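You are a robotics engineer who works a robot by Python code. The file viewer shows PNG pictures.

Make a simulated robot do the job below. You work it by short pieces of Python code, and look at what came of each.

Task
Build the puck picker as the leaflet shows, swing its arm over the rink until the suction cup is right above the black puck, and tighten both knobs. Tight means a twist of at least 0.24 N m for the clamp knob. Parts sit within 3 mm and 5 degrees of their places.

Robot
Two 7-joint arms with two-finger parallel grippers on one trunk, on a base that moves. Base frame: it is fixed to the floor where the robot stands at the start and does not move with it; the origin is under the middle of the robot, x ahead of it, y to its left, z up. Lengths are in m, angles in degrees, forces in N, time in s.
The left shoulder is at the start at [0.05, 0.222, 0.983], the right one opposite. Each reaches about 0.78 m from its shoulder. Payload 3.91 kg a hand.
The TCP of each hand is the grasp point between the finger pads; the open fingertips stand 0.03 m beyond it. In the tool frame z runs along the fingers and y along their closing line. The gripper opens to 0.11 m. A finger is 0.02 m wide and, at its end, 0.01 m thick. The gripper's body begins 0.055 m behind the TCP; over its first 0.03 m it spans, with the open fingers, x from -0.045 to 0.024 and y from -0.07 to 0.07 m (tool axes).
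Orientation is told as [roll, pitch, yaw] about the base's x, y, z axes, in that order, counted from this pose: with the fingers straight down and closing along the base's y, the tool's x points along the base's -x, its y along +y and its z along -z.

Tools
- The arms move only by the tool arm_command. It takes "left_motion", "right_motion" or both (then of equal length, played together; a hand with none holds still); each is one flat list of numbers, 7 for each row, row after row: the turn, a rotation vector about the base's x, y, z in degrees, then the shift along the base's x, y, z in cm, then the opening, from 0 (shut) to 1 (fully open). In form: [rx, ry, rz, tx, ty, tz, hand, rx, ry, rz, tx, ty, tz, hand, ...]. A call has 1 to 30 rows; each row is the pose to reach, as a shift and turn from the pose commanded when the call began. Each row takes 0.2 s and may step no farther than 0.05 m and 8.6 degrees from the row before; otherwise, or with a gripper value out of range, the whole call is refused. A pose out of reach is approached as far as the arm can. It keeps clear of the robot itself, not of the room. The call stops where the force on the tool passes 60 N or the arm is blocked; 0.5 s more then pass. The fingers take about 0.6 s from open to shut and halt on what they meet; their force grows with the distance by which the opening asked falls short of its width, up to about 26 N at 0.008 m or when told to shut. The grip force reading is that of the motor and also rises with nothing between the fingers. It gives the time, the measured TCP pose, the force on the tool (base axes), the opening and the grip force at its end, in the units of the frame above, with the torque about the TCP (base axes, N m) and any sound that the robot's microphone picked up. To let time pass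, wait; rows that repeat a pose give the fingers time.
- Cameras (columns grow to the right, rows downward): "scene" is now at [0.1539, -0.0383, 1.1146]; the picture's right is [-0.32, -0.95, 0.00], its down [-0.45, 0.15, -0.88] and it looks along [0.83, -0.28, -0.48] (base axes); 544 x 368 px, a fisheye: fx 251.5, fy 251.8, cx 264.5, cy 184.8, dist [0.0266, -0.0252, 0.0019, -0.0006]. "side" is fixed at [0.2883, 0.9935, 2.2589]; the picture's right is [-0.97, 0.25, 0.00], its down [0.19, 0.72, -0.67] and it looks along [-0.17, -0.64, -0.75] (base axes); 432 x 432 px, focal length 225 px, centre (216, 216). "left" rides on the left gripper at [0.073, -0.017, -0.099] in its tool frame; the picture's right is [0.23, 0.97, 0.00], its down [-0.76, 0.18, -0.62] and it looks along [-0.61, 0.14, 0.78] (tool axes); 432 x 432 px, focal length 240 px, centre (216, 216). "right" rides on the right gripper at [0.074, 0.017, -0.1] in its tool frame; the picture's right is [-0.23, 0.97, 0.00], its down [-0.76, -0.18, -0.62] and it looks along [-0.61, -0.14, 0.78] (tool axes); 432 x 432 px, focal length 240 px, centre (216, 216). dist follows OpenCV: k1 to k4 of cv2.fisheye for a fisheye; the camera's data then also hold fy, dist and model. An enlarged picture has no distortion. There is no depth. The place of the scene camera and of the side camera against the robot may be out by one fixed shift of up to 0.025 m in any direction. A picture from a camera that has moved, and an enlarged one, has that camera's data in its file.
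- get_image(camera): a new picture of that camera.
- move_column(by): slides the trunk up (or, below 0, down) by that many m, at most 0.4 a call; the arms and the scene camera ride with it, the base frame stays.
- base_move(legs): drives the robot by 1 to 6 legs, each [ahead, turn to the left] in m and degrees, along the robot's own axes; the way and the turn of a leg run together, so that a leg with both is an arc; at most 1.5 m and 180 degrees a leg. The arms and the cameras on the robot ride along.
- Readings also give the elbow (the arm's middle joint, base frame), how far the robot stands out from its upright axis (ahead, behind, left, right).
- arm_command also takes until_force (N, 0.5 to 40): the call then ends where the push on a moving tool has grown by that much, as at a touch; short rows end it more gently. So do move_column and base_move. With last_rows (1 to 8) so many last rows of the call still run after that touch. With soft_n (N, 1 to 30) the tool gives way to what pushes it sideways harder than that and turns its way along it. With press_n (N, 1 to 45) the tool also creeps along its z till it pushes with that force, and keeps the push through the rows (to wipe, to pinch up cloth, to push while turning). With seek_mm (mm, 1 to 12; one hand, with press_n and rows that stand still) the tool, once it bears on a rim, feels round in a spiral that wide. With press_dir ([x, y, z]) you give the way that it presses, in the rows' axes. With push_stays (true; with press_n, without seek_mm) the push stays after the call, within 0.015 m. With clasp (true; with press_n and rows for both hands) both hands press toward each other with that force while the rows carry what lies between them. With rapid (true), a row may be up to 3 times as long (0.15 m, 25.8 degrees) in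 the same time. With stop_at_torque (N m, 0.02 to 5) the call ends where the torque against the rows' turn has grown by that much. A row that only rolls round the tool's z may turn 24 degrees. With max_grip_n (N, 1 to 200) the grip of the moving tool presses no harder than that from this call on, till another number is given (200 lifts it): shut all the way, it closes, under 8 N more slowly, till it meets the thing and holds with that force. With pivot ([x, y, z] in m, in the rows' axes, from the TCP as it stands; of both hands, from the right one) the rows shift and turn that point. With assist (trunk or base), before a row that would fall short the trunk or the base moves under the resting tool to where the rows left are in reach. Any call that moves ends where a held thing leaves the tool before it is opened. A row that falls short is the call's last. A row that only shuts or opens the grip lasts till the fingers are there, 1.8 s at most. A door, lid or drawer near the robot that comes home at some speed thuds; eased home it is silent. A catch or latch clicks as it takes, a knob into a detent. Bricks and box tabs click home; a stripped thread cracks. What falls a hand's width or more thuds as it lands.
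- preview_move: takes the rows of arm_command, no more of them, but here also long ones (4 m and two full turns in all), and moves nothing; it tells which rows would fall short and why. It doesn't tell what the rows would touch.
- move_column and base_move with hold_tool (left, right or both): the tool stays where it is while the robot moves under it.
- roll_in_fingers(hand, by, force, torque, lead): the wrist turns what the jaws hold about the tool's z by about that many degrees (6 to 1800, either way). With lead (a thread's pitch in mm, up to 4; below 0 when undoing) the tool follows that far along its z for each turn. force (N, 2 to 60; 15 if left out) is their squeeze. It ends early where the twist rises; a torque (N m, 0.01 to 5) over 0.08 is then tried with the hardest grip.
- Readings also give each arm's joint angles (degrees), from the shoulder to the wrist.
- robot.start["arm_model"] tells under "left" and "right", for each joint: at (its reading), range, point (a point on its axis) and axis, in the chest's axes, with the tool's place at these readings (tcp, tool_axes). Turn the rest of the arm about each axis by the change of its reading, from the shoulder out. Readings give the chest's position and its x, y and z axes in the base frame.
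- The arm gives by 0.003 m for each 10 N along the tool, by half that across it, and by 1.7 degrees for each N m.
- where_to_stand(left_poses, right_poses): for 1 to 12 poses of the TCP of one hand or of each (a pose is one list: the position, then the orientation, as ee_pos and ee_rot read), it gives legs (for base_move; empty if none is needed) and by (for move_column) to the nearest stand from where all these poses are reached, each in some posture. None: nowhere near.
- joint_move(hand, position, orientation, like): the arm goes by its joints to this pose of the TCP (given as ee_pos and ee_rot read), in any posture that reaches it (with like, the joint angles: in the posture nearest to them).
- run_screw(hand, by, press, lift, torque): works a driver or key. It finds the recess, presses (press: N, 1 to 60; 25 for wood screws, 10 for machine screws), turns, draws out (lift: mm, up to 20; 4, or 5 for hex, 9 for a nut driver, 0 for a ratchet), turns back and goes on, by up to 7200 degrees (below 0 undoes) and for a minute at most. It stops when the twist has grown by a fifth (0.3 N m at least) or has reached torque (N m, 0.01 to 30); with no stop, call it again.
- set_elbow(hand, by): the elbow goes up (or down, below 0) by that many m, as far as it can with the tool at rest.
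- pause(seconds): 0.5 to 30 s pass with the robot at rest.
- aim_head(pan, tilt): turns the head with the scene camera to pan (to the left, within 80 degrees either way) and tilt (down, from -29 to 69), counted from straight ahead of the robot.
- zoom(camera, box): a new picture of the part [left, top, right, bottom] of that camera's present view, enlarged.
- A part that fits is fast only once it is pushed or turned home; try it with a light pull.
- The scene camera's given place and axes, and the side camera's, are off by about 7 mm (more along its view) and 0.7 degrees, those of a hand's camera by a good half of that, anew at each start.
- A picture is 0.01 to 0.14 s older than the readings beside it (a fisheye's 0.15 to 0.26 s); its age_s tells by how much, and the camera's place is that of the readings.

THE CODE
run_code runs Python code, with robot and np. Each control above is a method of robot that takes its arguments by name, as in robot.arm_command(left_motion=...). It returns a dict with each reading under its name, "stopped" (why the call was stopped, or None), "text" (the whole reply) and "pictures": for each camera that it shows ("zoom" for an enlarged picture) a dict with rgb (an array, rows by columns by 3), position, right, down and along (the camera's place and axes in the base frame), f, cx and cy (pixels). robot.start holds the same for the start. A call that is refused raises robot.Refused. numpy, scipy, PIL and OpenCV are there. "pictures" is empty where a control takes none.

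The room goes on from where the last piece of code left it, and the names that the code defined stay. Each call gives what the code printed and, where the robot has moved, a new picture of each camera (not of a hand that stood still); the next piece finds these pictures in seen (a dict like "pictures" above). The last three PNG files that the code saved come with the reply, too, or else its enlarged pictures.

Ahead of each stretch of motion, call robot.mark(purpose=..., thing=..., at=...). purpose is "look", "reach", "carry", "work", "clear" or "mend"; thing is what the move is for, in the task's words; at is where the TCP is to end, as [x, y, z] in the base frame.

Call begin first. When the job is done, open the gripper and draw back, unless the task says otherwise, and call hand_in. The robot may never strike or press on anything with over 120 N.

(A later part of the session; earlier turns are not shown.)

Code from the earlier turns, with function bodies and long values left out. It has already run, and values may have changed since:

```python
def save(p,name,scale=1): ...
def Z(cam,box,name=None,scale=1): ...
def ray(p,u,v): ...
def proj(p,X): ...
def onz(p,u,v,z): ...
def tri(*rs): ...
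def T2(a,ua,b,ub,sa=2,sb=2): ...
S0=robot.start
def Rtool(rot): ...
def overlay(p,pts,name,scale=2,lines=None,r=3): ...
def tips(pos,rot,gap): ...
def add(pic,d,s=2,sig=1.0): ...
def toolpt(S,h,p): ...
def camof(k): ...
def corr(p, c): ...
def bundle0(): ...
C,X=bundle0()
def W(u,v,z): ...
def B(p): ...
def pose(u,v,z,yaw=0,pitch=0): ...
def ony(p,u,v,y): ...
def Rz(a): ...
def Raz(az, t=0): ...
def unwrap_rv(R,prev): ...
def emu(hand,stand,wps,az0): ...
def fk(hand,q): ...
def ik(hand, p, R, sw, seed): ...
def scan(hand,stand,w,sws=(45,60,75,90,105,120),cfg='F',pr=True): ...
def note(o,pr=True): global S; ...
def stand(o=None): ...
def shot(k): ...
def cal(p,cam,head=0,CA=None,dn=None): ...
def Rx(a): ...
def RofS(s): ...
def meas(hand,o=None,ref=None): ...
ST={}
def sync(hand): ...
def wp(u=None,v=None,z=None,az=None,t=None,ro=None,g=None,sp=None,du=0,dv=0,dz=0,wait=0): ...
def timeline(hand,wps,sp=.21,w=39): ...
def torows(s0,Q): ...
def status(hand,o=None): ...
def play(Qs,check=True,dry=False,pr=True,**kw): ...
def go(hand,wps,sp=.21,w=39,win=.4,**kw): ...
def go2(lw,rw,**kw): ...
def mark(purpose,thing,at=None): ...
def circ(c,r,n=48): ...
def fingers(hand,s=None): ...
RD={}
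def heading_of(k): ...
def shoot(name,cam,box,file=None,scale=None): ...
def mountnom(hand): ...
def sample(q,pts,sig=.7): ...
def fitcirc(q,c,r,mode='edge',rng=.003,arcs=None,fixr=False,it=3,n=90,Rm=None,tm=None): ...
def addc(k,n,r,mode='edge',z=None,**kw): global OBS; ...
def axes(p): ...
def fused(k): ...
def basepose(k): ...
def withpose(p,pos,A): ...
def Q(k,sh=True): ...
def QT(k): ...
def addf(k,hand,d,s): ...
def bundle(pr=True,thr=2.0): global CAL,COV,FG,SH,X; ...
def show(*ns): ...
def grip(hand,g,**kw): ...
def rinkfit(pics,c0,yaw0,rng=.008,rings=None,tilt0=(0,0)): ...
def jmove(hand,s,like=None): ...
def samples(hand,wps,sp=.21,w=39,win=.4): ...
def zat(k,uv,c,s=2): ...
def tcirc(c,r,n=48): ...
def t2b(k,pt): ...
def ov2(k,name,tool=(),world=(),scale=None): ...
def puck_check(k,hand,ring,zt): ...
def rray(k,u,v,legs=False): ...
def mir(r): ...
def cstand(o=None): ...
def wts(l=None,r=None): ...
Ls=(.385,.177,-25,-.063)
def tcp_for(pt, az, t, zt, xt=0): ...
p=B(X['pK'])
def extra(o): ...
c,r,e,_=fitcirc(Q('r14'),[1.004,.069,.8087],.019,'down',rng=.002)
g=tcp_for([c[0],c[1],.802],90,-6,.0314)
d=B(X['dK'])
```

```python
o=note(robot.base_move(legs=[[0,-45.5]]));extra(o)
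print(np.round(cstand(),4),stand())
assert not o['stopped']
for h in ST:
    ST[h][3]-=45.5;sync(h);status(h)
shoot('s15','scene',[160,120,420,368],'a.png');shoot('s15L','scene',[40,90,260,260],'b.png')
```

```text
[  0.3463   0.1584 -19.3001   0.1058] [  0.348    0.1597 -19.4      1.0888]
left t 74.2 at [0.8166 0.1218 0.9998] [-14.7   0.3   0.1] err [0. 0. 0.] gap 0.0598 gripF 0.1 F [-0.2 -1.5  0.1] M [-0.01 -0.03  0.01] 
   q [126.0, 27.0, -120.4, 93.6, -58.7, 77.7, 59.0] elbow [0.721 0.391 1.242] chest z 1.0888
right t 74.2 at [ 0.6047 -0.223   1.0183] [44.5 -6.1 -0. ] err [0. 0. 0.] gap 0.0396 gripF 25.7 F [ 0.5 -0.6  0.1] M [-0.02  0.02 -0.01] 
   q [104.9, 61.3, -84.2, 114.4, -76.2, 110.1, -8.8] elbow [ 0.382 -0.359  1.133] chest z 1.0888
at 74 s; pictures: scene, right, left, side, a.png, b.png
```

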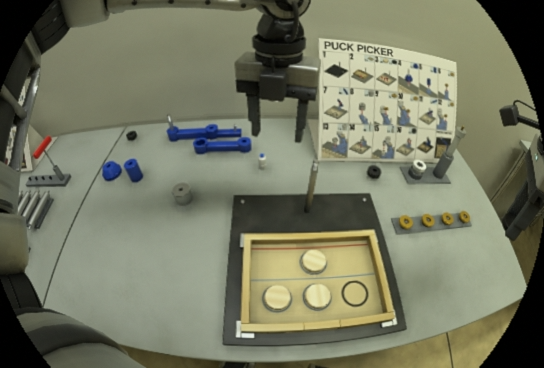

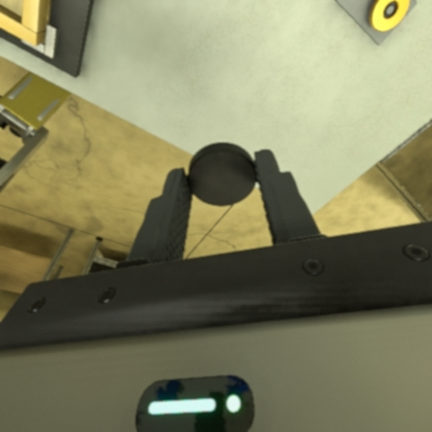

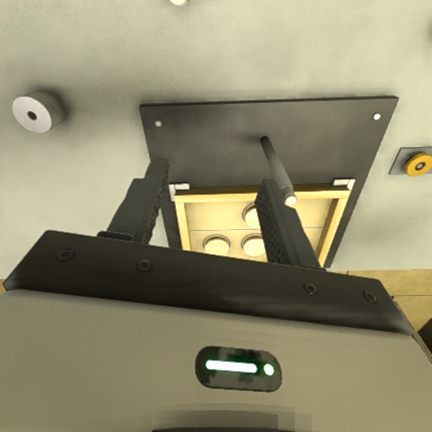

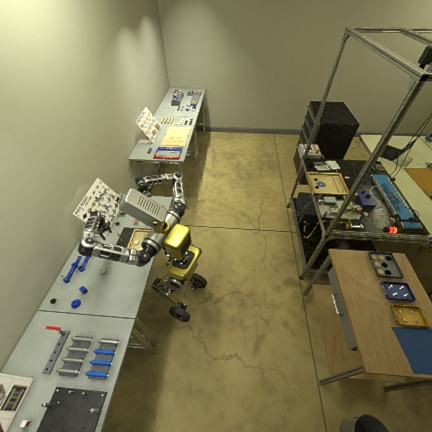

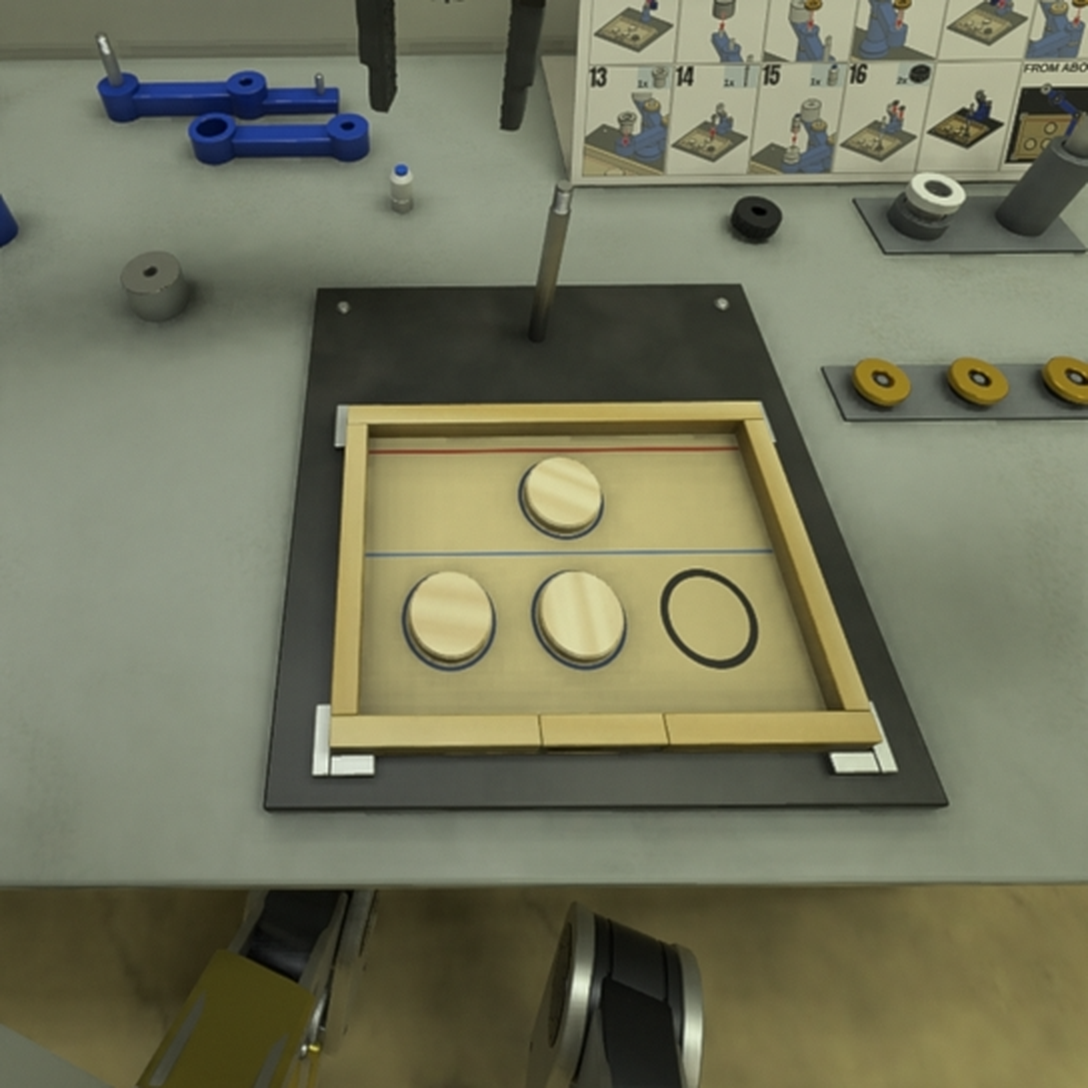

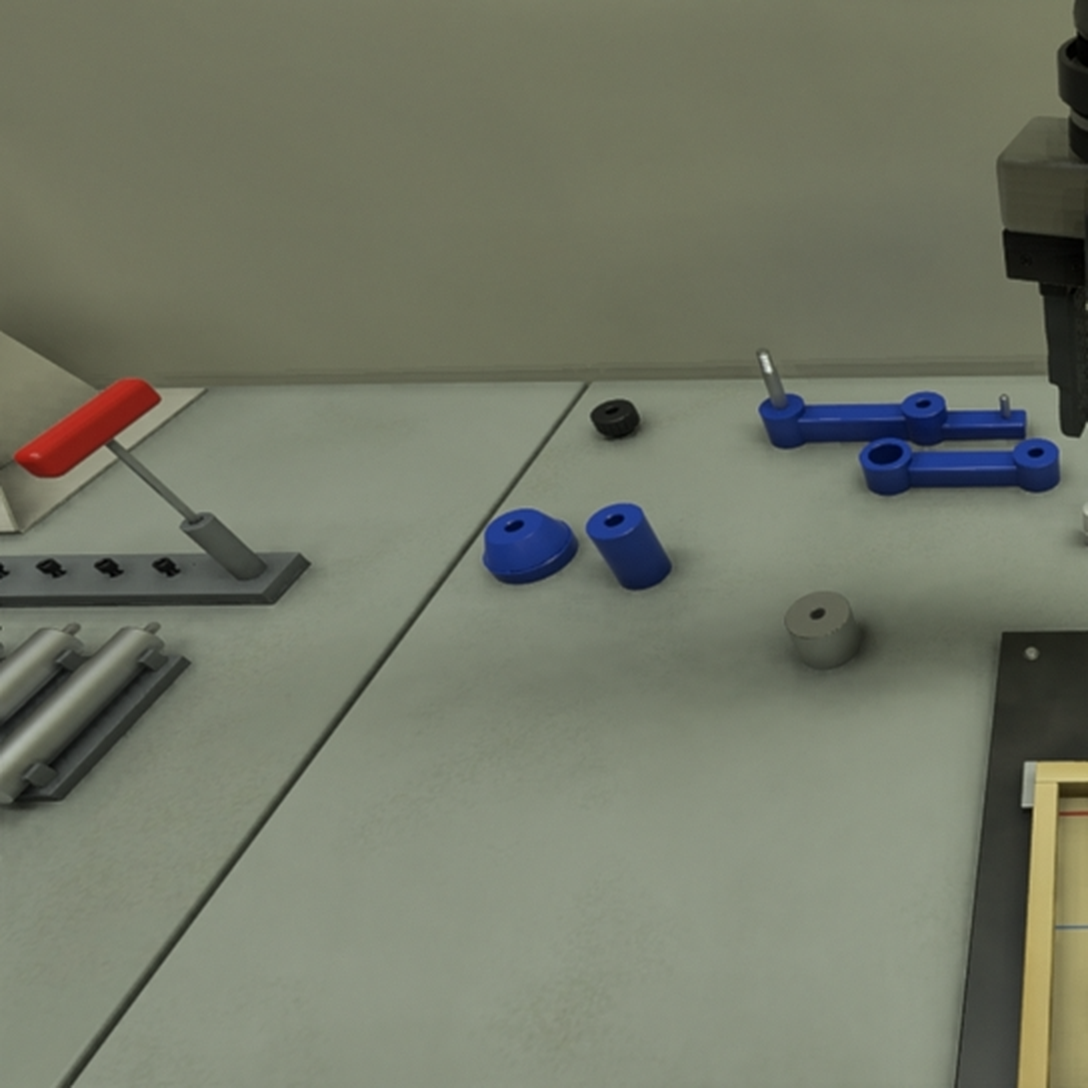

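```python
shoot('l15','left',[130,30,432,280],'a.png');shoot('s15p','scene',[225,110,395,245],'b.png');shoot('l15c','left',[0,30,200,230],'c.png')
```

```text
at 74 s; pictures: a.png, b.png, c.png
```

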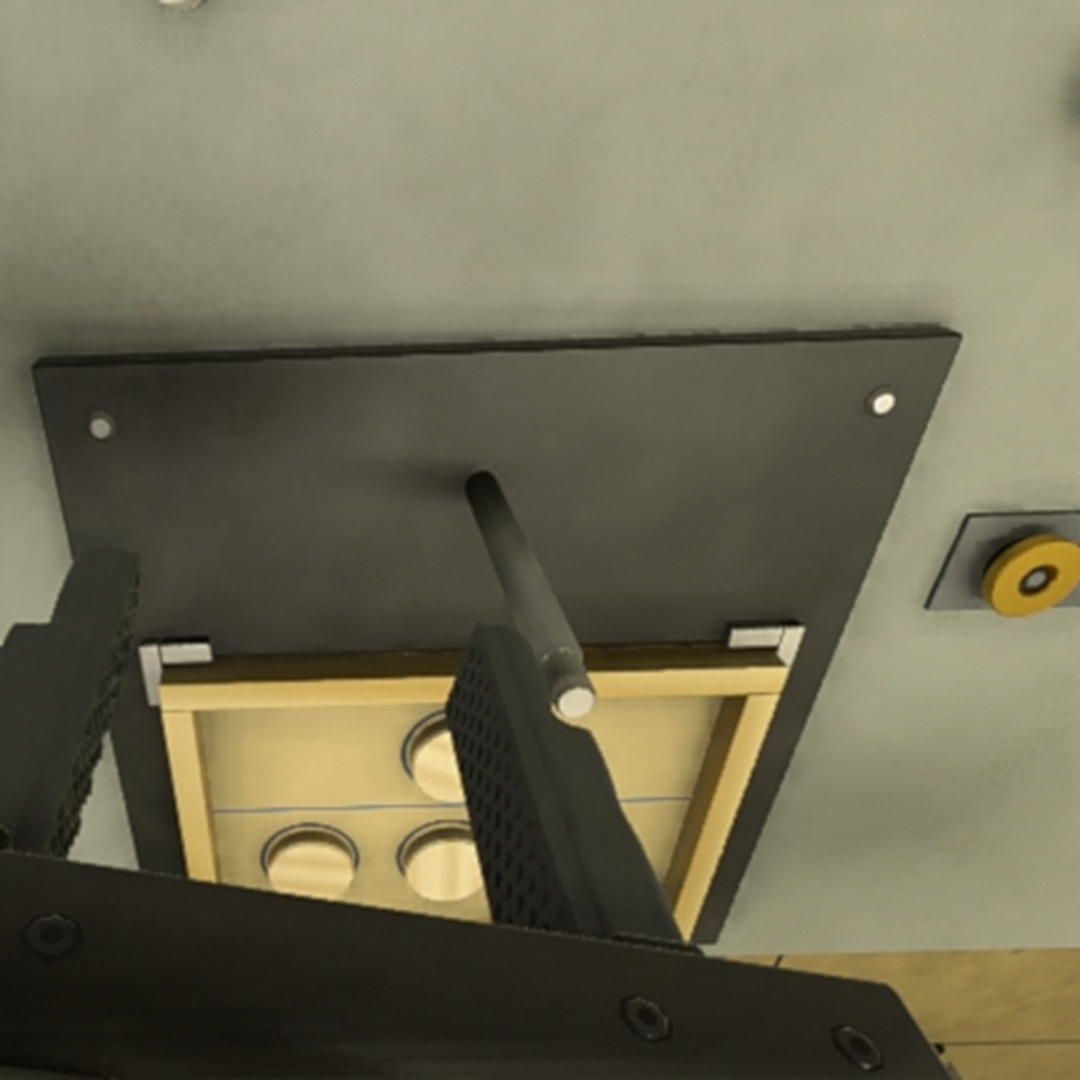

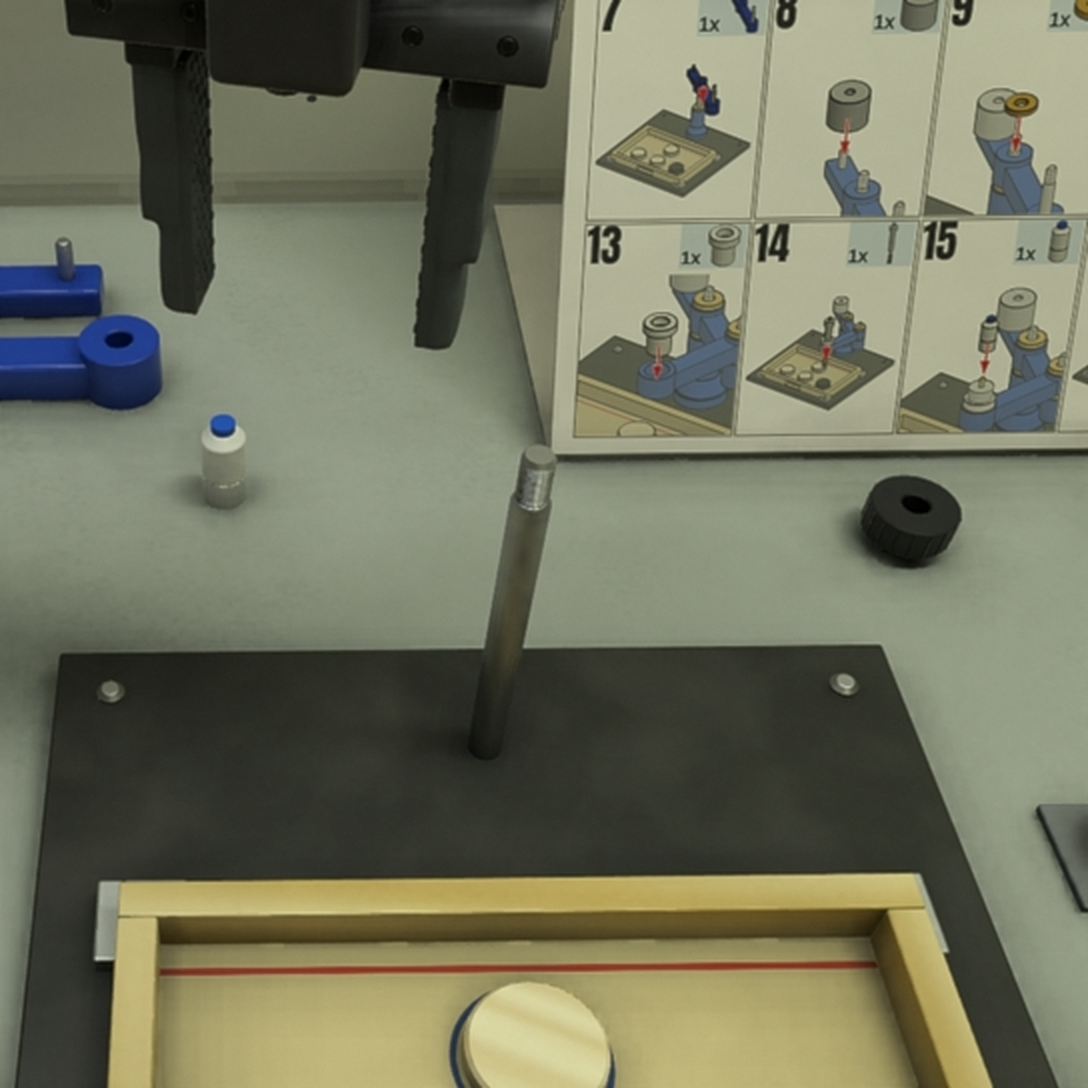

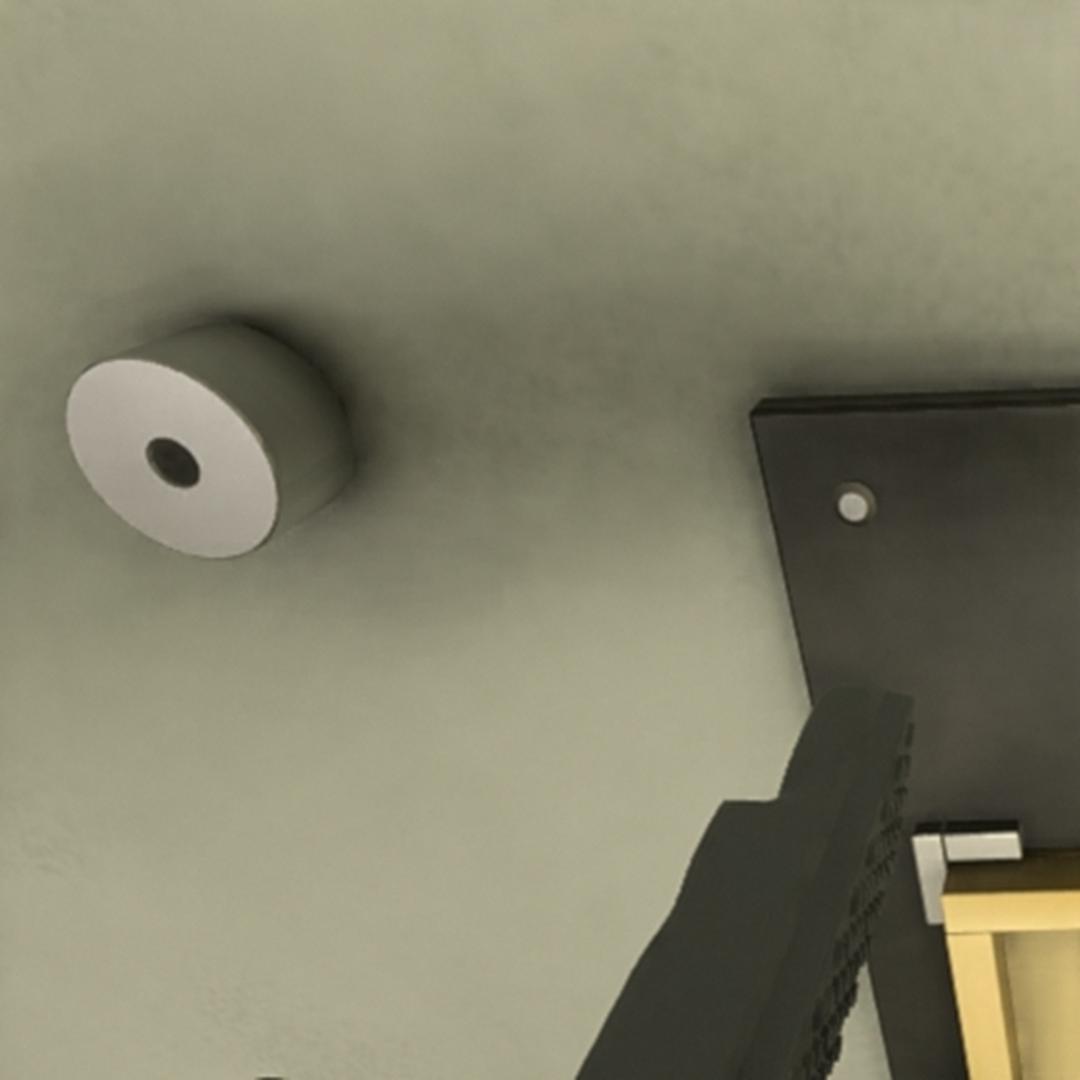

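```python
add('l15',{'BL':(33,367),'BR':(961,336),'screwL':(100,428),'screwR':(883,404),'posttop':(574,702),'postbase':(481,485),'w1':(1038,578),'bBL':(139,646),'bBR':(804,626),'FR':(716,943)},2.5)
addf('l15','left',{'mn':(139,553),'pn':(478,624),'pf':(446,712)},2.5)
add('l15c',{'cw':(174,463),'BL':(750,415),'screwL':(853,506),'bBL':(913,835)},2.5);addf('l15c','left',{'mn':(914,696)},2.5)
add('s15p',{'BL':(60,655),'BR':(881,645),'screwL':(110,689),'screwR':(845,681),'posttop':(539,457),'postbase':(485,748),'knobR':(915,504),'fit':(223,423),'fasmall':(119,339),'tailpin':(63,242),'bBL':(99,881)})
addf('s15p','left',{'mf':(196,314),'mn':(215,270),'pf':(414,346)},2)
add('s15',{'FL':(264,806),'FR':(948,803),'bFL':(312,774),'bFR':(897,770),'w1':(883,380),'w2':(981,379),'bush':(937,187),'cw':(150,272),'fabig':(212,127),'uahub':(247,82),'stud':(101,37)})
add('s15L',{'knobL':(613,410),'cone':(514,526),'sleeve':(614,521),'cw':(817,613),'stud':(763,353),'uahub':(923,404),'fabig':(884,454),'fasmall':(1035,452)})
addc('s15','dK',.0215,'ring')
bundle(2);show('posttop','postbase','dK','dM','cone','sleeve','cw','w1','FL','knobL','uahub','stud','tailpin','fabig','fasmall','fit')
```

```text
s15 dK [-3.62 -5.35] r 21.51 res 0.085
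rms 0.699 [(('l2f', 'left', -1, 1), array([6.1, 1.6])), (('l2f', 'left', 1, 1), array([-3.9, -1. ])), (('l2f', 'left', 1, -1), array([-4.1, -3.8]))]
scene [  0.91  -8.39 -13.56] [-0.306 -0.404  0.548] +- [1.4 2.1 2.1]
side [-10.05  -5.53  -6.88] [ 0.092 -0.269  0.258] +- [2.7 3.3 2.3]
left [  0.33   0.1  -10.03] [-0.014  0.029  0.39 ] +- [0.2 1.  1.3]
right [-1.78  2.01  4.93] [-0.131 -0.622 -0.149] +- [0.2 1.  1.3]
shift [ 0.7547 -1.0586 13.1853] finger [ 1.3981  9.5056 31.4435] [0.1387 0.0795 1.6297]
left [ 0.2687 -0.0154  1.2181] [ 0.2  0.4 -0. ] [-0.04  0.02 -0.  ]
left [0.5488 0.0403 1.3177] [ 0.2 -0.5 -0. ] [ 0.04 -0.01 -0.  ]
left [0.7902 0.2235 1.0989] [ 0.1 -0.1  0. ] [ 0.01 -0.   -0.  ]
left [0.8794 0.2709 0.9869] [0.2 0.3 0.4] [-0.01  0.01 -0.01]
left [ 0.8819 -0.1778  1.0985] [-0.1 -0.3 -0.4] [ 0.   -0.01  0.05]
right [ 0.2235 -0.2556  1.2345] [-0.  -0.1  0.1] [ 0.02 -0.    0.02]
right [ 0.5302 -0.2037  1.3346] [-0.1  0.1  0.1] [-0.01 -0.   -0.01]
right [ 0.5303 -0.2038  1.3346] [-0.1  0.2 -0. ] [-0.02 -0.01 -0.01]
right [ 0.6544 -0.013   0.9631] [ 0.2  0.4 -0. ] [-0.01  0.01  0.  ]
right [ 0.759  -0.3659  1.0013] [-0.3 -0.5  0.6] [ 0.02 -0.01 -0.  ]
scene [ 0.1539 -0.0383  1.1146] [-0.1  1.7  0.6] [-0.03 -0.01 -0.  ]
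scene [0.4198 0.0029 1.1786] [ 0.3 -0.  -0.1] [-0.01  0.02  0.  ]
scene [0.4198 0.003  1.177 ] [ 0.  -0.1  0. ] [-0.    0.01  0.01]
scene [0.4198 0.003  1.1779] [ 0.3 -0.8 -0.4] [ 0.01 -0.   -0.  ]
scene [0.4199 0.0029 1.1788] [ 0.3 -0.3 -0. ] [0.01 0.02 0.  ]
scene [ 0.5073 -0.0219  1.184 ] [-0.8 -0.7 -0.2] [ 0.02 -0.03  0.  ]
side [0.2883 0.9935 2.2589] [-0. -0. -0.] [ 0. -0.  0.]
posttop [0.7835 0.0605 0.9431] [0.3 0.3 1.7]
postbase [0.7836 0.0604 0.8095] [0.3 0.3 1.7]
dK [ 0.605  -0.0033  0.8144] [0.3 0.4 1.8]
dM [0.6052 0.0616 0.8144] [0.3 0.4 1.7]
cone [0.9165 0.5543 0.827 ] [0.8 0.4 1.7]
sleeve [0.8978 0.468  0.8473] [0.8 0.4 1.7]
cw [0.828  0.3222 0.83  ] [0.4 0.3 1.7]
w1 [ 0.7426 -0.1496  0.8147] [0.3 0.3 1.7]
FL [0.5303 0.2106 0.8093] [0.3 0.3 1.7]
knobL [1.0689 0.5504 0.8172] [1.1 0.5 1.8]
uahub [1.0565 0.2886 0.8276] [1.1 0.4 1.8]
stud [1.0568 0.4036 0.8768] [1.  0.4 1.7]
tailpin [1.0565 0.2226 0.833 ] [1.1 0.4 1.8]
fabig [0.9949 0.3093 0.8243] [1.  0.4 1.8]
fasmall [0.9953 0.1948 0.8239] [1.  0.4 1.8]
fit [0.923  0.1494 0.8376] [0.7 0.3 1.7]
at 74 s; pictures: none, as the robot has not moved
```

```python
for k in('d_L',):RD[k]=S0
for n,a,b in[('handle mid',(88,425),(72,800)),('handle right end',(155,395),(10,795)),('handle left end',(22,460),(135,803)),('holder top',(197,520),(135,843))]:
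    x,e=tri(ray(Q('s15L'),a[0]/2,a[1]/2),ray(Q('d_L'),b[0]/2,b[1]/2));print(n,B(x),e)
print('base corner',B(onz(Q('s15L'),275/2,603/2,.798)),B(onz(Q('s15L'),310/2,563/2,.798)),'roller rack',B(onz(Q('s15L'),190/2,662/2,.798)),B(onz(Q('s15L'),60/2,798/2,.798)))
c=B(X['cone']);sl=B(X['sleeve'])
L=[circ([c[0],c[1],z],r) for z,r in[(.798,.03),(.807,.03),(.827,.019)]]+[circ([sl[0],sl[1],z],r) for z,r in[(.798,.018),(.8473,.018)]]+[circ(c,.0065),circ(sl,.0065)]
ov2('s0_cone','a.png',world=L);ov2('s1_cone','b.png',world=L)
for w in [(.90,.56,.826,-15,45),(.90,.56,.90,-15,45),(.9,.54,.826,15,45),(.784,.08,1.0,-90,45),(.784,.08,.837,-90,45),(.77,.075,1.0,-60,45),(.77,.075,.837,-60,45),(.77,.075,.837,-30,45)]: scan('left',cstand(),w,(70,95,120))
```

```text
handle mid [0.8911 0.733  0.9347] [0.0013, 0.0013]
handle right end [0.9349 0.7325 0.9282] [0.0033, 0.0033]
handle left end [0.8496 0.7318 0.9388] [0.0009, 0.0009]
holder top [0.8929 0.7366 0.8553] [0.0016, 0.0016]
base corner [0.8734 0.7147 0.798 ] [0.9123 0.7155 0.798 ] roller rack [0.8222 0.7355 0.798 ] [0.7244 0.7371 0.798 ]
left [0.9, 0.56, 0.826, -15, 45] robot xyz [ 0.39   0.562 -0.263]
   70 [ 146.  123. -142.   99. -110.   48.   -9.] margin 5.0 J 3 elbow [0.48 0.62 0.95]
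   95 [ 116.  109. -132.   99. -100.   30.   -1.] margin 15.0 J 3 elbow [0.5  0.64 1.04]
   120 [ 46. 103. -81.  99. -89.  11.   3.] margin 44.0 J 2 elbow [0.54 0.64 1.12]
left [0.9, 0.56, 0.9, -15, 45] robot xyz [ 0.39   0.562 -0.189]
   70 [ 139.  118. -129.  104. -105.   56.   -5.] margin 18.0 J 3 elbow [0.49 0.63 0.99]
   95 [  94.  109. -103.  104.  -93.   36.   -0.] margin 38.0 J 2 elbow [0.49 0.65 1.08]
   120 [ 35. 111. -63. 104. -73.  16.  -5.] margin 36.0 J 2 elbow [0.52 0.63 1.17]
left [0.9, 0.54, 0.826, 15, 45] robot xyz [ 0.396  0.543 -0.263]
   70 [ 153.  122. -155.  111. -150.   61.   47.] margin -8.0 J 3 elbow [0.5  0.61 0.95]
   95 [ 126.  104. -145.  111. -148.   50.   69.] margin 2.0 J 3 elbow [0.53 0.64 1.04]
   120 [  10.  100.  -45.  111. -153.   40.   95.] margin 11.0 J 5 elbow [0.57 0.63 1.13]
left [0.784, 0.08, 1.0, -90, 45] robot xyz [ 0.439  0.071 -0.089]
   70 [ 72.  47. -59. 115. -88.  66.  -7.] margin 29.0 J 4 elbow [0.73 0.48 1.03]
   95 [104.  52. -97. 115. -73.  45. -11.] margin 29.0 J 4 elbow [0.72 0.5  1.13]
   120 [ 131.   43. -132.  115.  -44.   27.  -30.] margin 15.0 J 3 elbow [0.7  0.47 1.23]
left [0.784, 0.08, 0.837, -90, 45] robot xyz [ 0.439  0.071 -0.252]
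   70 [  49.   47.  -62.  111. -104.   52.  -18.] margin 33.0 J 4 elbow [0.69 0.49 0.95]
   95 [  79.   50. -100.  111.  -93.   31.  -14.] margin 33.0 J 4 elbow [0.73 0.49 1.05]
   120 [ 105.   41. -133.  111.  -73.   11.  -21.] margin 14.0 J 3 elbow [0.75 0.45 1.14]
left [0.77, 0.075, 1.0, -60, 45] robot xyz [ 0.427  0.061 -0.089]
   70 [  72.   43.  -60.  129. -119.   77.   40.] margin 15.0 J 4 elbow [0.74 0.46 1.03]
   95 [ 103.   48.  -94.  129. -113.   56.   50.] margin 15.0 J 4 elbow [0.73 0.48 1.14]
   120 [ 132.   40. -126.  129. -111.   35.   62.] margin 15.0 J 4 elbow [0.7  0.46 1.24]
left [0.77, 0.075, 0.837, -60, 45] robot xyz [ 0.427  0.061 -0.252]
   70 [  49.   45.  -70.  124. -145.   59.   38.] margin 19.0 J 5 elbow [0.7  0.48 0.95]
   95 [  80.   46. -105.  124. -148.   47.   62.] margin 16.0 J 5 elbow [0.74 0.47 1.05]
   120 [ 105.   35. -134.  124. -160.   37.   92.] margin 4.0 J 5 elbow [0.75 0.42 1.14]
left [0.77, 0.075, 0.837, -30, 45] robot xyz [ 0.427  0.061 -0.252]
   70 [  56.   34.  -81.  125. -163.   86.   76.] margin 1.0 J 5 elbow [0.72 0.42 0.95]
   95 [  82.   32. -108.  125. -155.   77.   97.] margin 9.0 J 5 elbow [0.76 0.4  1.05]
   120 [ 103.   21. -130.  125. -151.   67.  118.] margin 13.0 J 5 elbow [0.76 0.35 1.14]
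at 74 s; pictures: a.png, b.png
```

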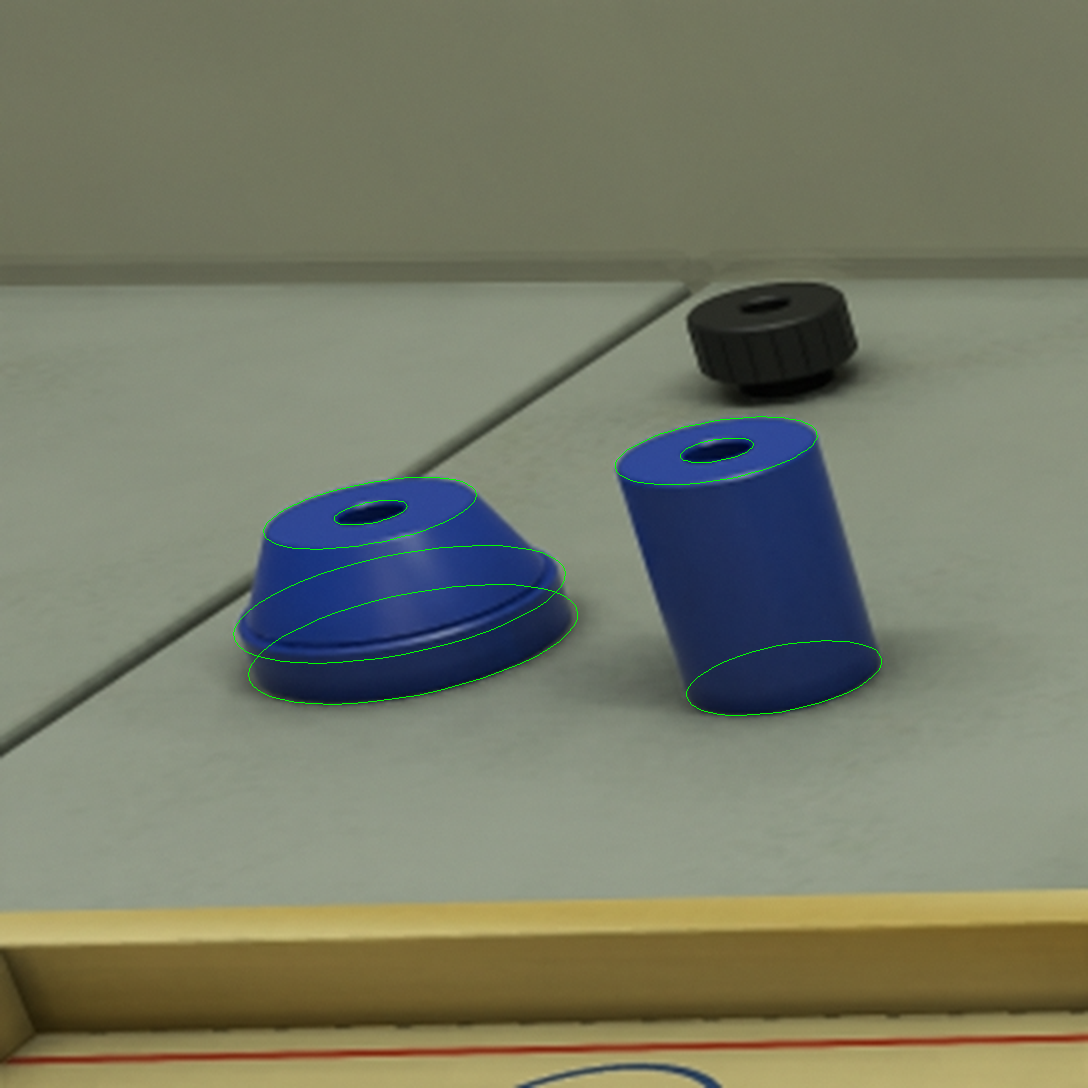

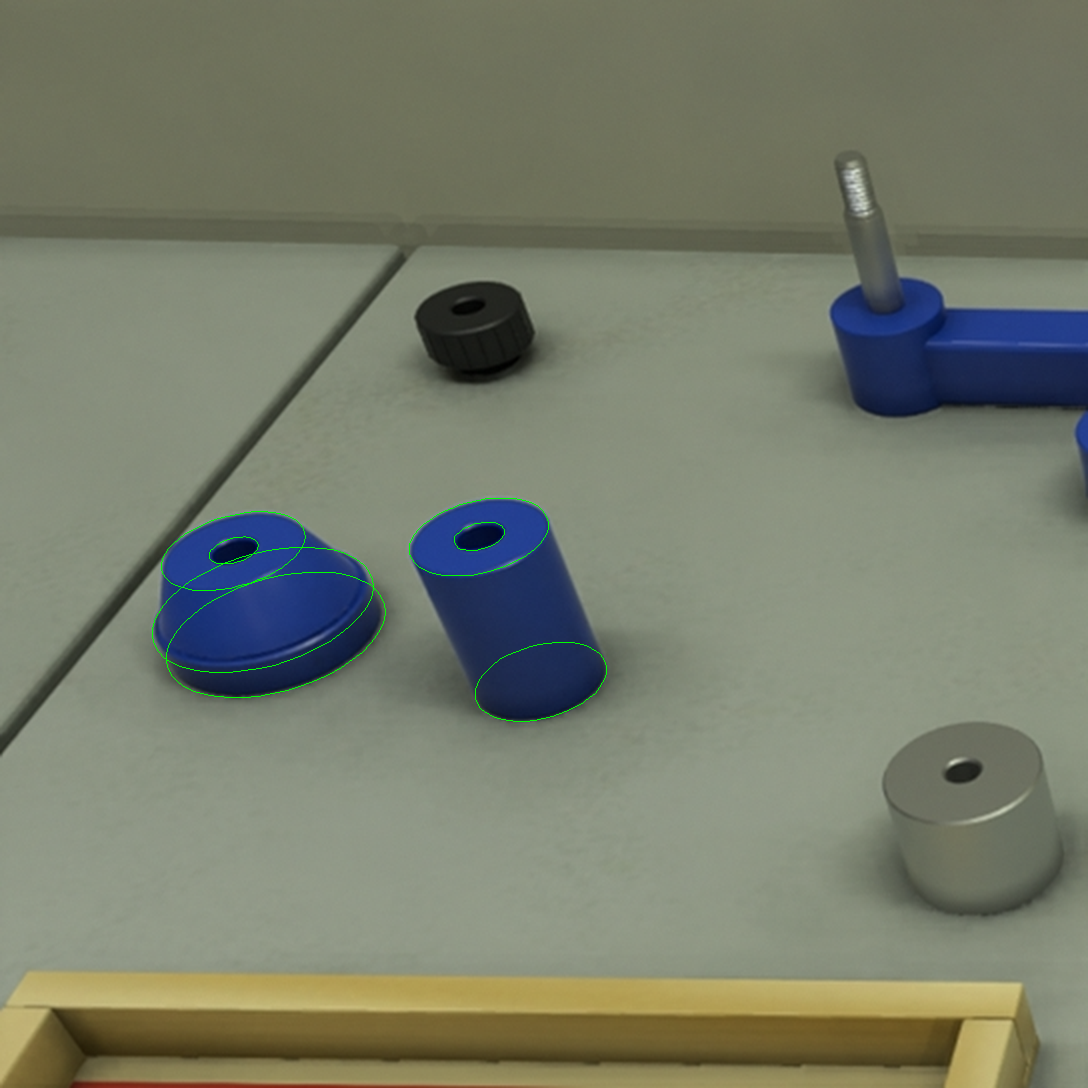

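```python
d=B(X['dK']);a=np.radians(45)
rw=[wp(d[0]+.0023,d[1]-.03,.905,45,-6),wp(d[0]+.0033*np.cos(a),d[1]+.0033*np.sin(a),.862,sp=.12)]
c=B(X['cone']);gc=tcp_for([c[0],c[1],.7975+.002],-20,35,.0314,-.0088);print(gc)
lw=[wp(.85,.33,.99,-18,15,0,.078),wp(gc[0]-.02,gc[1],.92,-20,35),wp(gc[0]-.005,gc[1]+.002,.872,sp=.12)]
mark('carry','black puck',(d[0],d[1],.849))
go2(lw,rw)
shoot('r16','right',[130,70,330,270],'a.png');shoot('l16','left',[100,60,340,300],'b.png');shoot('s16','scene',[70,120,160,210],'c.png')
zt=meas('right')[2]-(.8328-.8085)
ct,r,e,_=fitcirc(Q('r16'),[d[0],d[1],zt],.0198,'up',rng=.003,arcs=[(170,280)],fixr=True);print('top far',ct,e)
cb,r,e,_=fitcirc(Q('r16'),[d[0],d[1],zt-.0093],.0198,'up',rng=.003,arcs=[(0,90)],fixr=True);print('bottom near',cb,e)
cr,r,e,_=fitcirc(Q('r16'),d,.0215,'ring',rng=.004,arcs=[(-5,95)],fixr=True);print('ring',cr,e)
```

```text
[0.9063 0.558  0.8303]
left t 77.7 at [0.9019 0.5612 0.8721] [-20.3  35.    0.1] err [0.6 1.2 0.1] gap 0.0777 gripF 0.0 F [ 0.7 -0.1  0.5] M [-0.01  0.01  0.01] 
   q [126.4, 107.2, -127.1, 96.9, -94.9, 54.8, -9.5] elbow [0.515 0.641 1.037] chest z 1.0886
right t 77.7 at [ 0.6075 -0.0006  0.8614] [45.  -5.9  0.2] err [ 0.2  0.4 -0.6] gap 0.0396 gripF 26.5 F [-0.3 -0.1 -0.6] M [-0.03 -0.01  0.01] 
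   q [88.0, 25.5, -96.0, 122.8, -91.8, 90.0, 33.2] elbow [ 0.544 -0.261  1.077] chest z 1.0886
top far [ 0.6052 -0.0029  0.8371] 0.059992534089333555
bottom near [ 0.6053 -0.0027  0.8278] 0.04863434466429416
ring [ 0.6033 -0.0046  0.8144] 0.10371314168481673
at 78 s; pictures: scene, right, left, side, a.png, b.png, c.png
```

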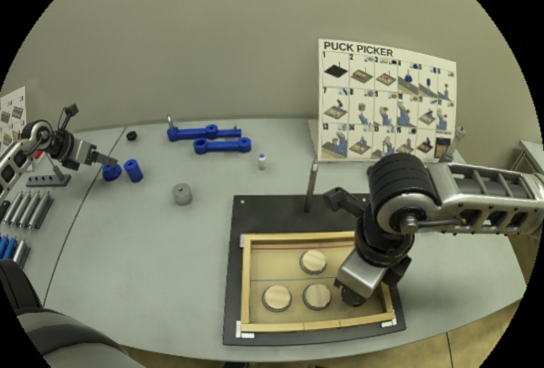

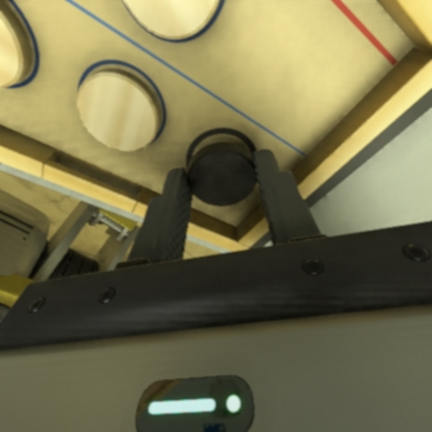

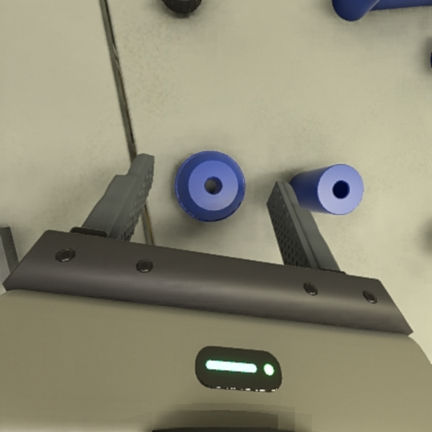

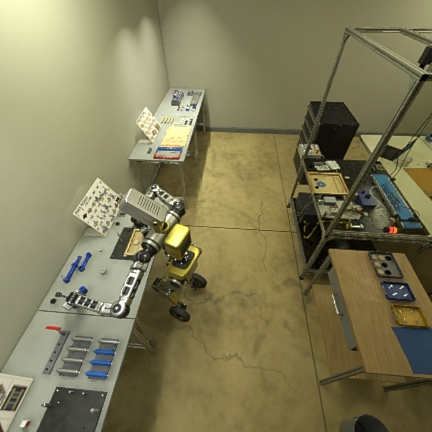

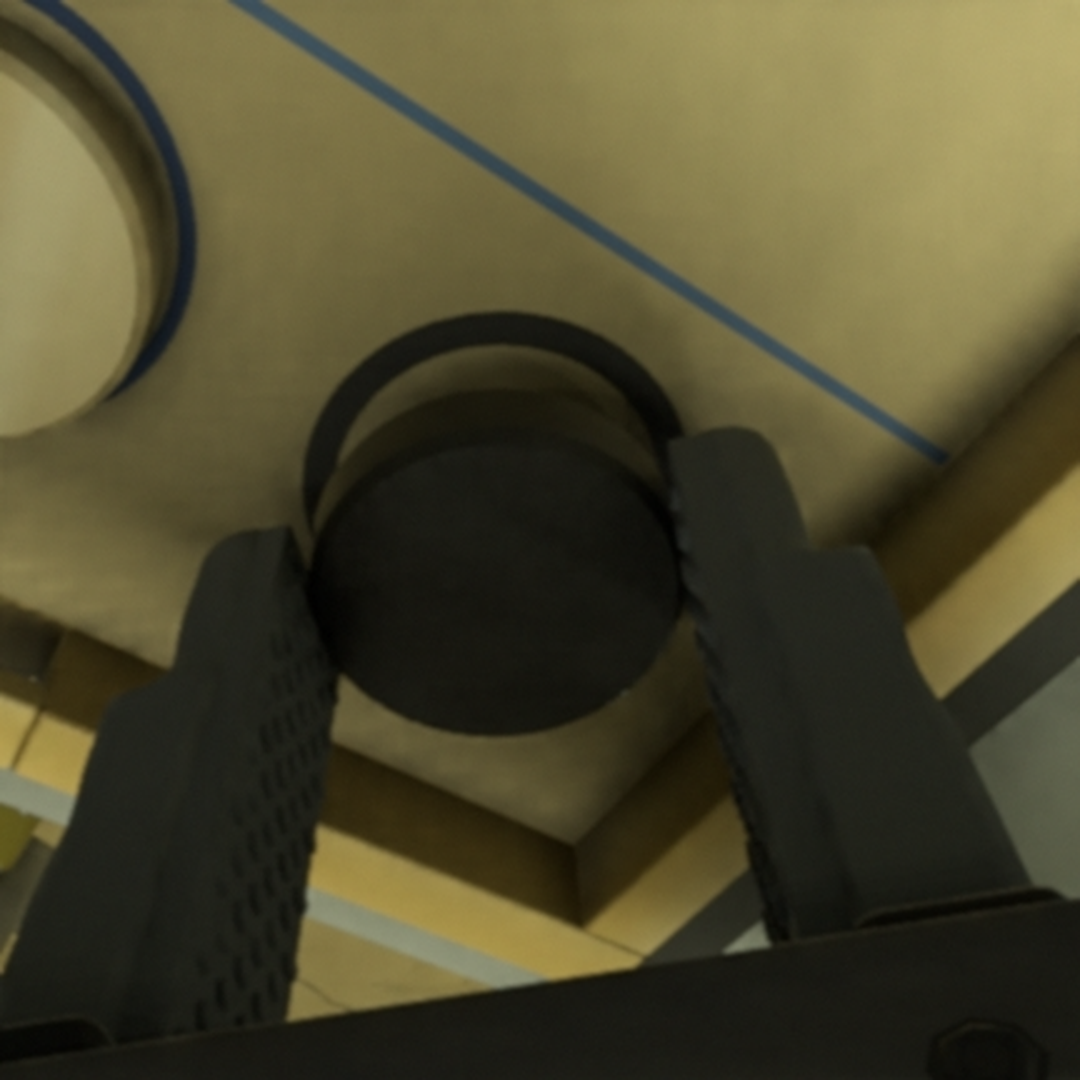

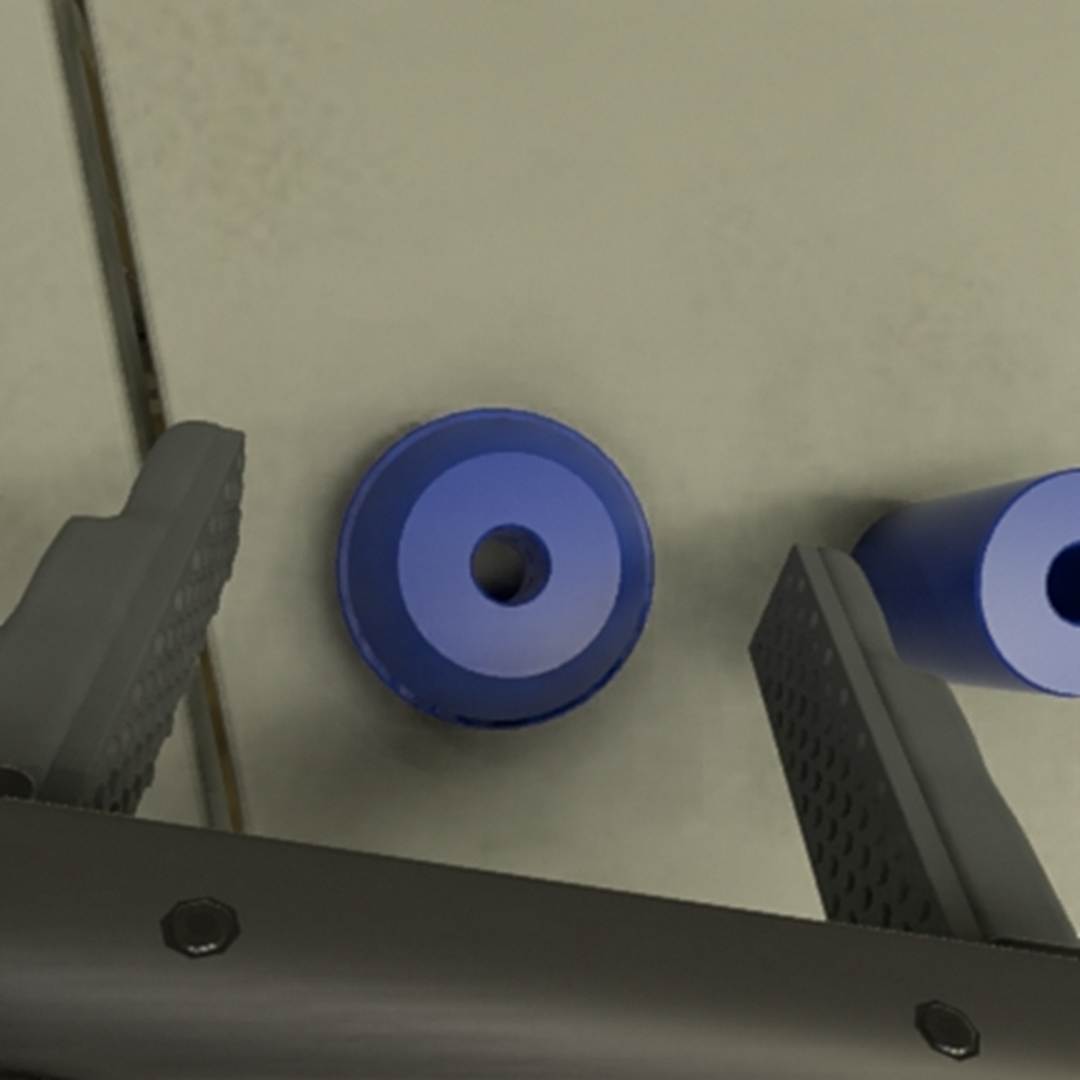

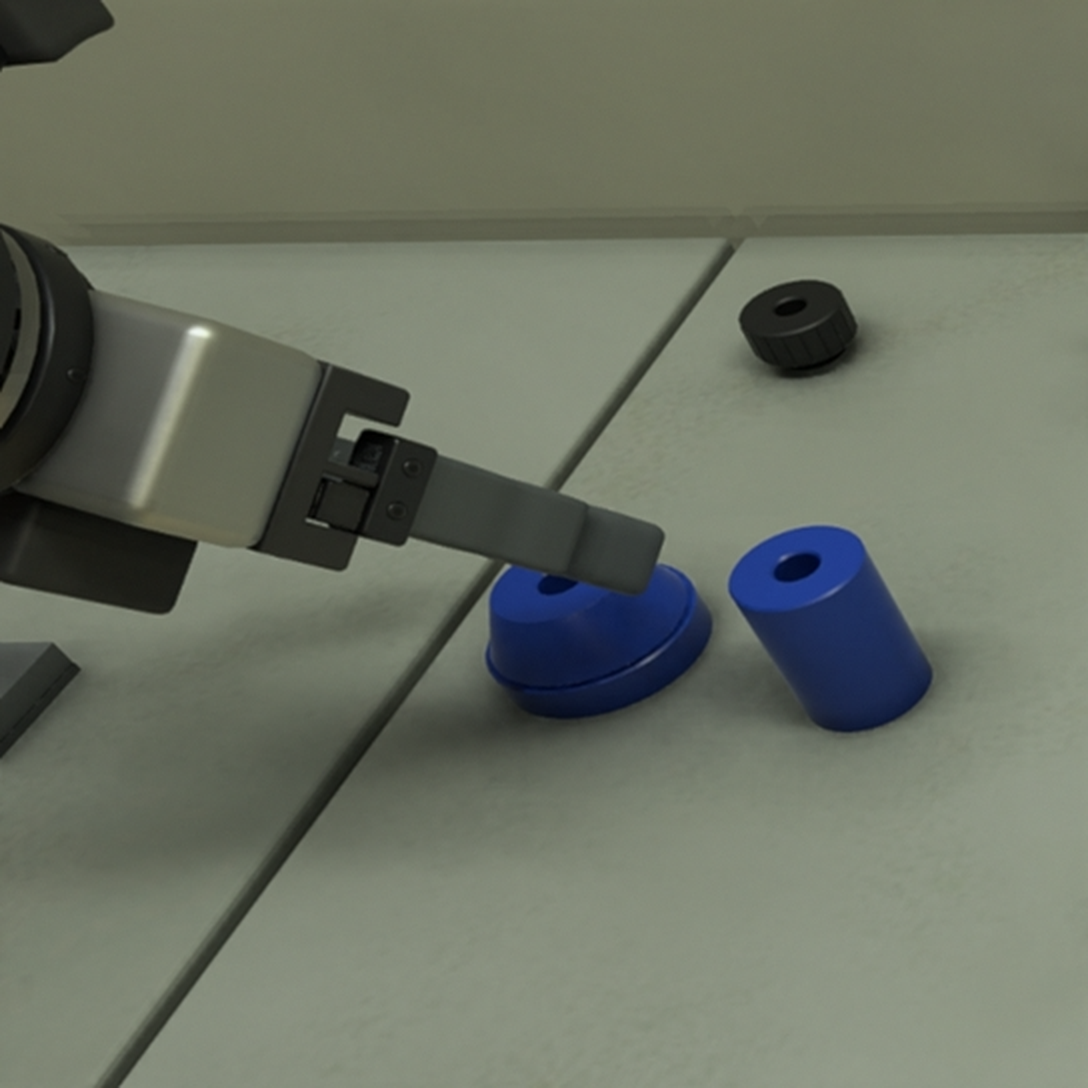

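```python
print(fitcirc(Q('s15'),d,.023,'up',rng=.001)[:3])
cr,r,e,_=fitcirc(Q('r16'),d,.023,'up',rng=.0015,arcs=[(-25,115)],fixr=True);print('ring outer',cr,e,'corr',(cr-(ct+cb)/2)[:2]*1e3)
addc('l16','cone',.0185,'down',rng=.002);print(fitcirc(Q('l16'),B(X['cone']),.0065,'up',rng=.002)[:3],fitcirc(Q('l16'),[*B(X['cone'])[:2],.8075],.029,'up',rng=.002)[:3])
shoot('l16b','left',[230,90,400,260]);addc('l16b','sleeve',.0065,'up',rng=.003)
addf('l16','left',{'mn':(245,432),'pn':(795,546),'pf':(749,648)},2.5)
add('s16',{'sleeve':(797,566),'knobL':(790,306)})
bundle();show('cone','sleeve','posttop','FL')
```

```text
(array([ 0.6047, -0.0033,  0.8144]), np.float64(0.023410449033966), 0.18937926133024385)
ring outer [ 0.6047 -0.0037  0.8144] 0.08285242149235969 corr [-0.5743 -0.9419]
l16 cone [0.23 0.04] r 18.39 res 0.029
(array([0.9168, 0.5543, 0.827 ]), np.float64(0.006712225302678682), 0.04003747042973438) (array([0.9169, 0.5542, 0.8075]), np.float64(0.029055206957392447), 0.08319922596768115)
l16b sleeve [0.73 0.1 ] r 6.69 res 0.028
rms 0.706 [(('l2f', 'left', -1, 1), array([6.3, 1.8])), (('l2f', 'left', 1, 1), array([-4.5, -1.1])), (('l2f', 'left', 1, -1), array([-4.7, -3.9]))]
scene [  1.25  -8.93 -13.11] [-0.315 -0.412  0.555] +- [1.2 2.  2.1]
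side [-10.35  -6.01  -7.34] [ 0.089 -0.26   0.252] +- [2.6 3.  1.8]
left [  0.4    0.45 -10.35] [-0.008  0.025  0.392] +- [0.2 0.6 0.8]
right [-1.77  2.33  4.73] [-0.123 -0.623 -0.149] +- [0.2 0.6 0.8]
shift [ 0.2821 -0.5418 13.8051] finger [ 1.292   9.4966 30.8897] [0.1341 0.0766 0.9268]
cone [0.9163 0.5543 0.8275] [0.5 0.3 1.1]
sleeve [0.8981 0.4681 0.8476] [0.4 0.3 1. ]
posttop [0.7835 0.0604 0.9436] [0.3 0.2 1. ]
FL [0.5303 0.2106 0.8098] [0.3 0.3 1. ]
at 78 s; pictures: 263_zoom.png
```

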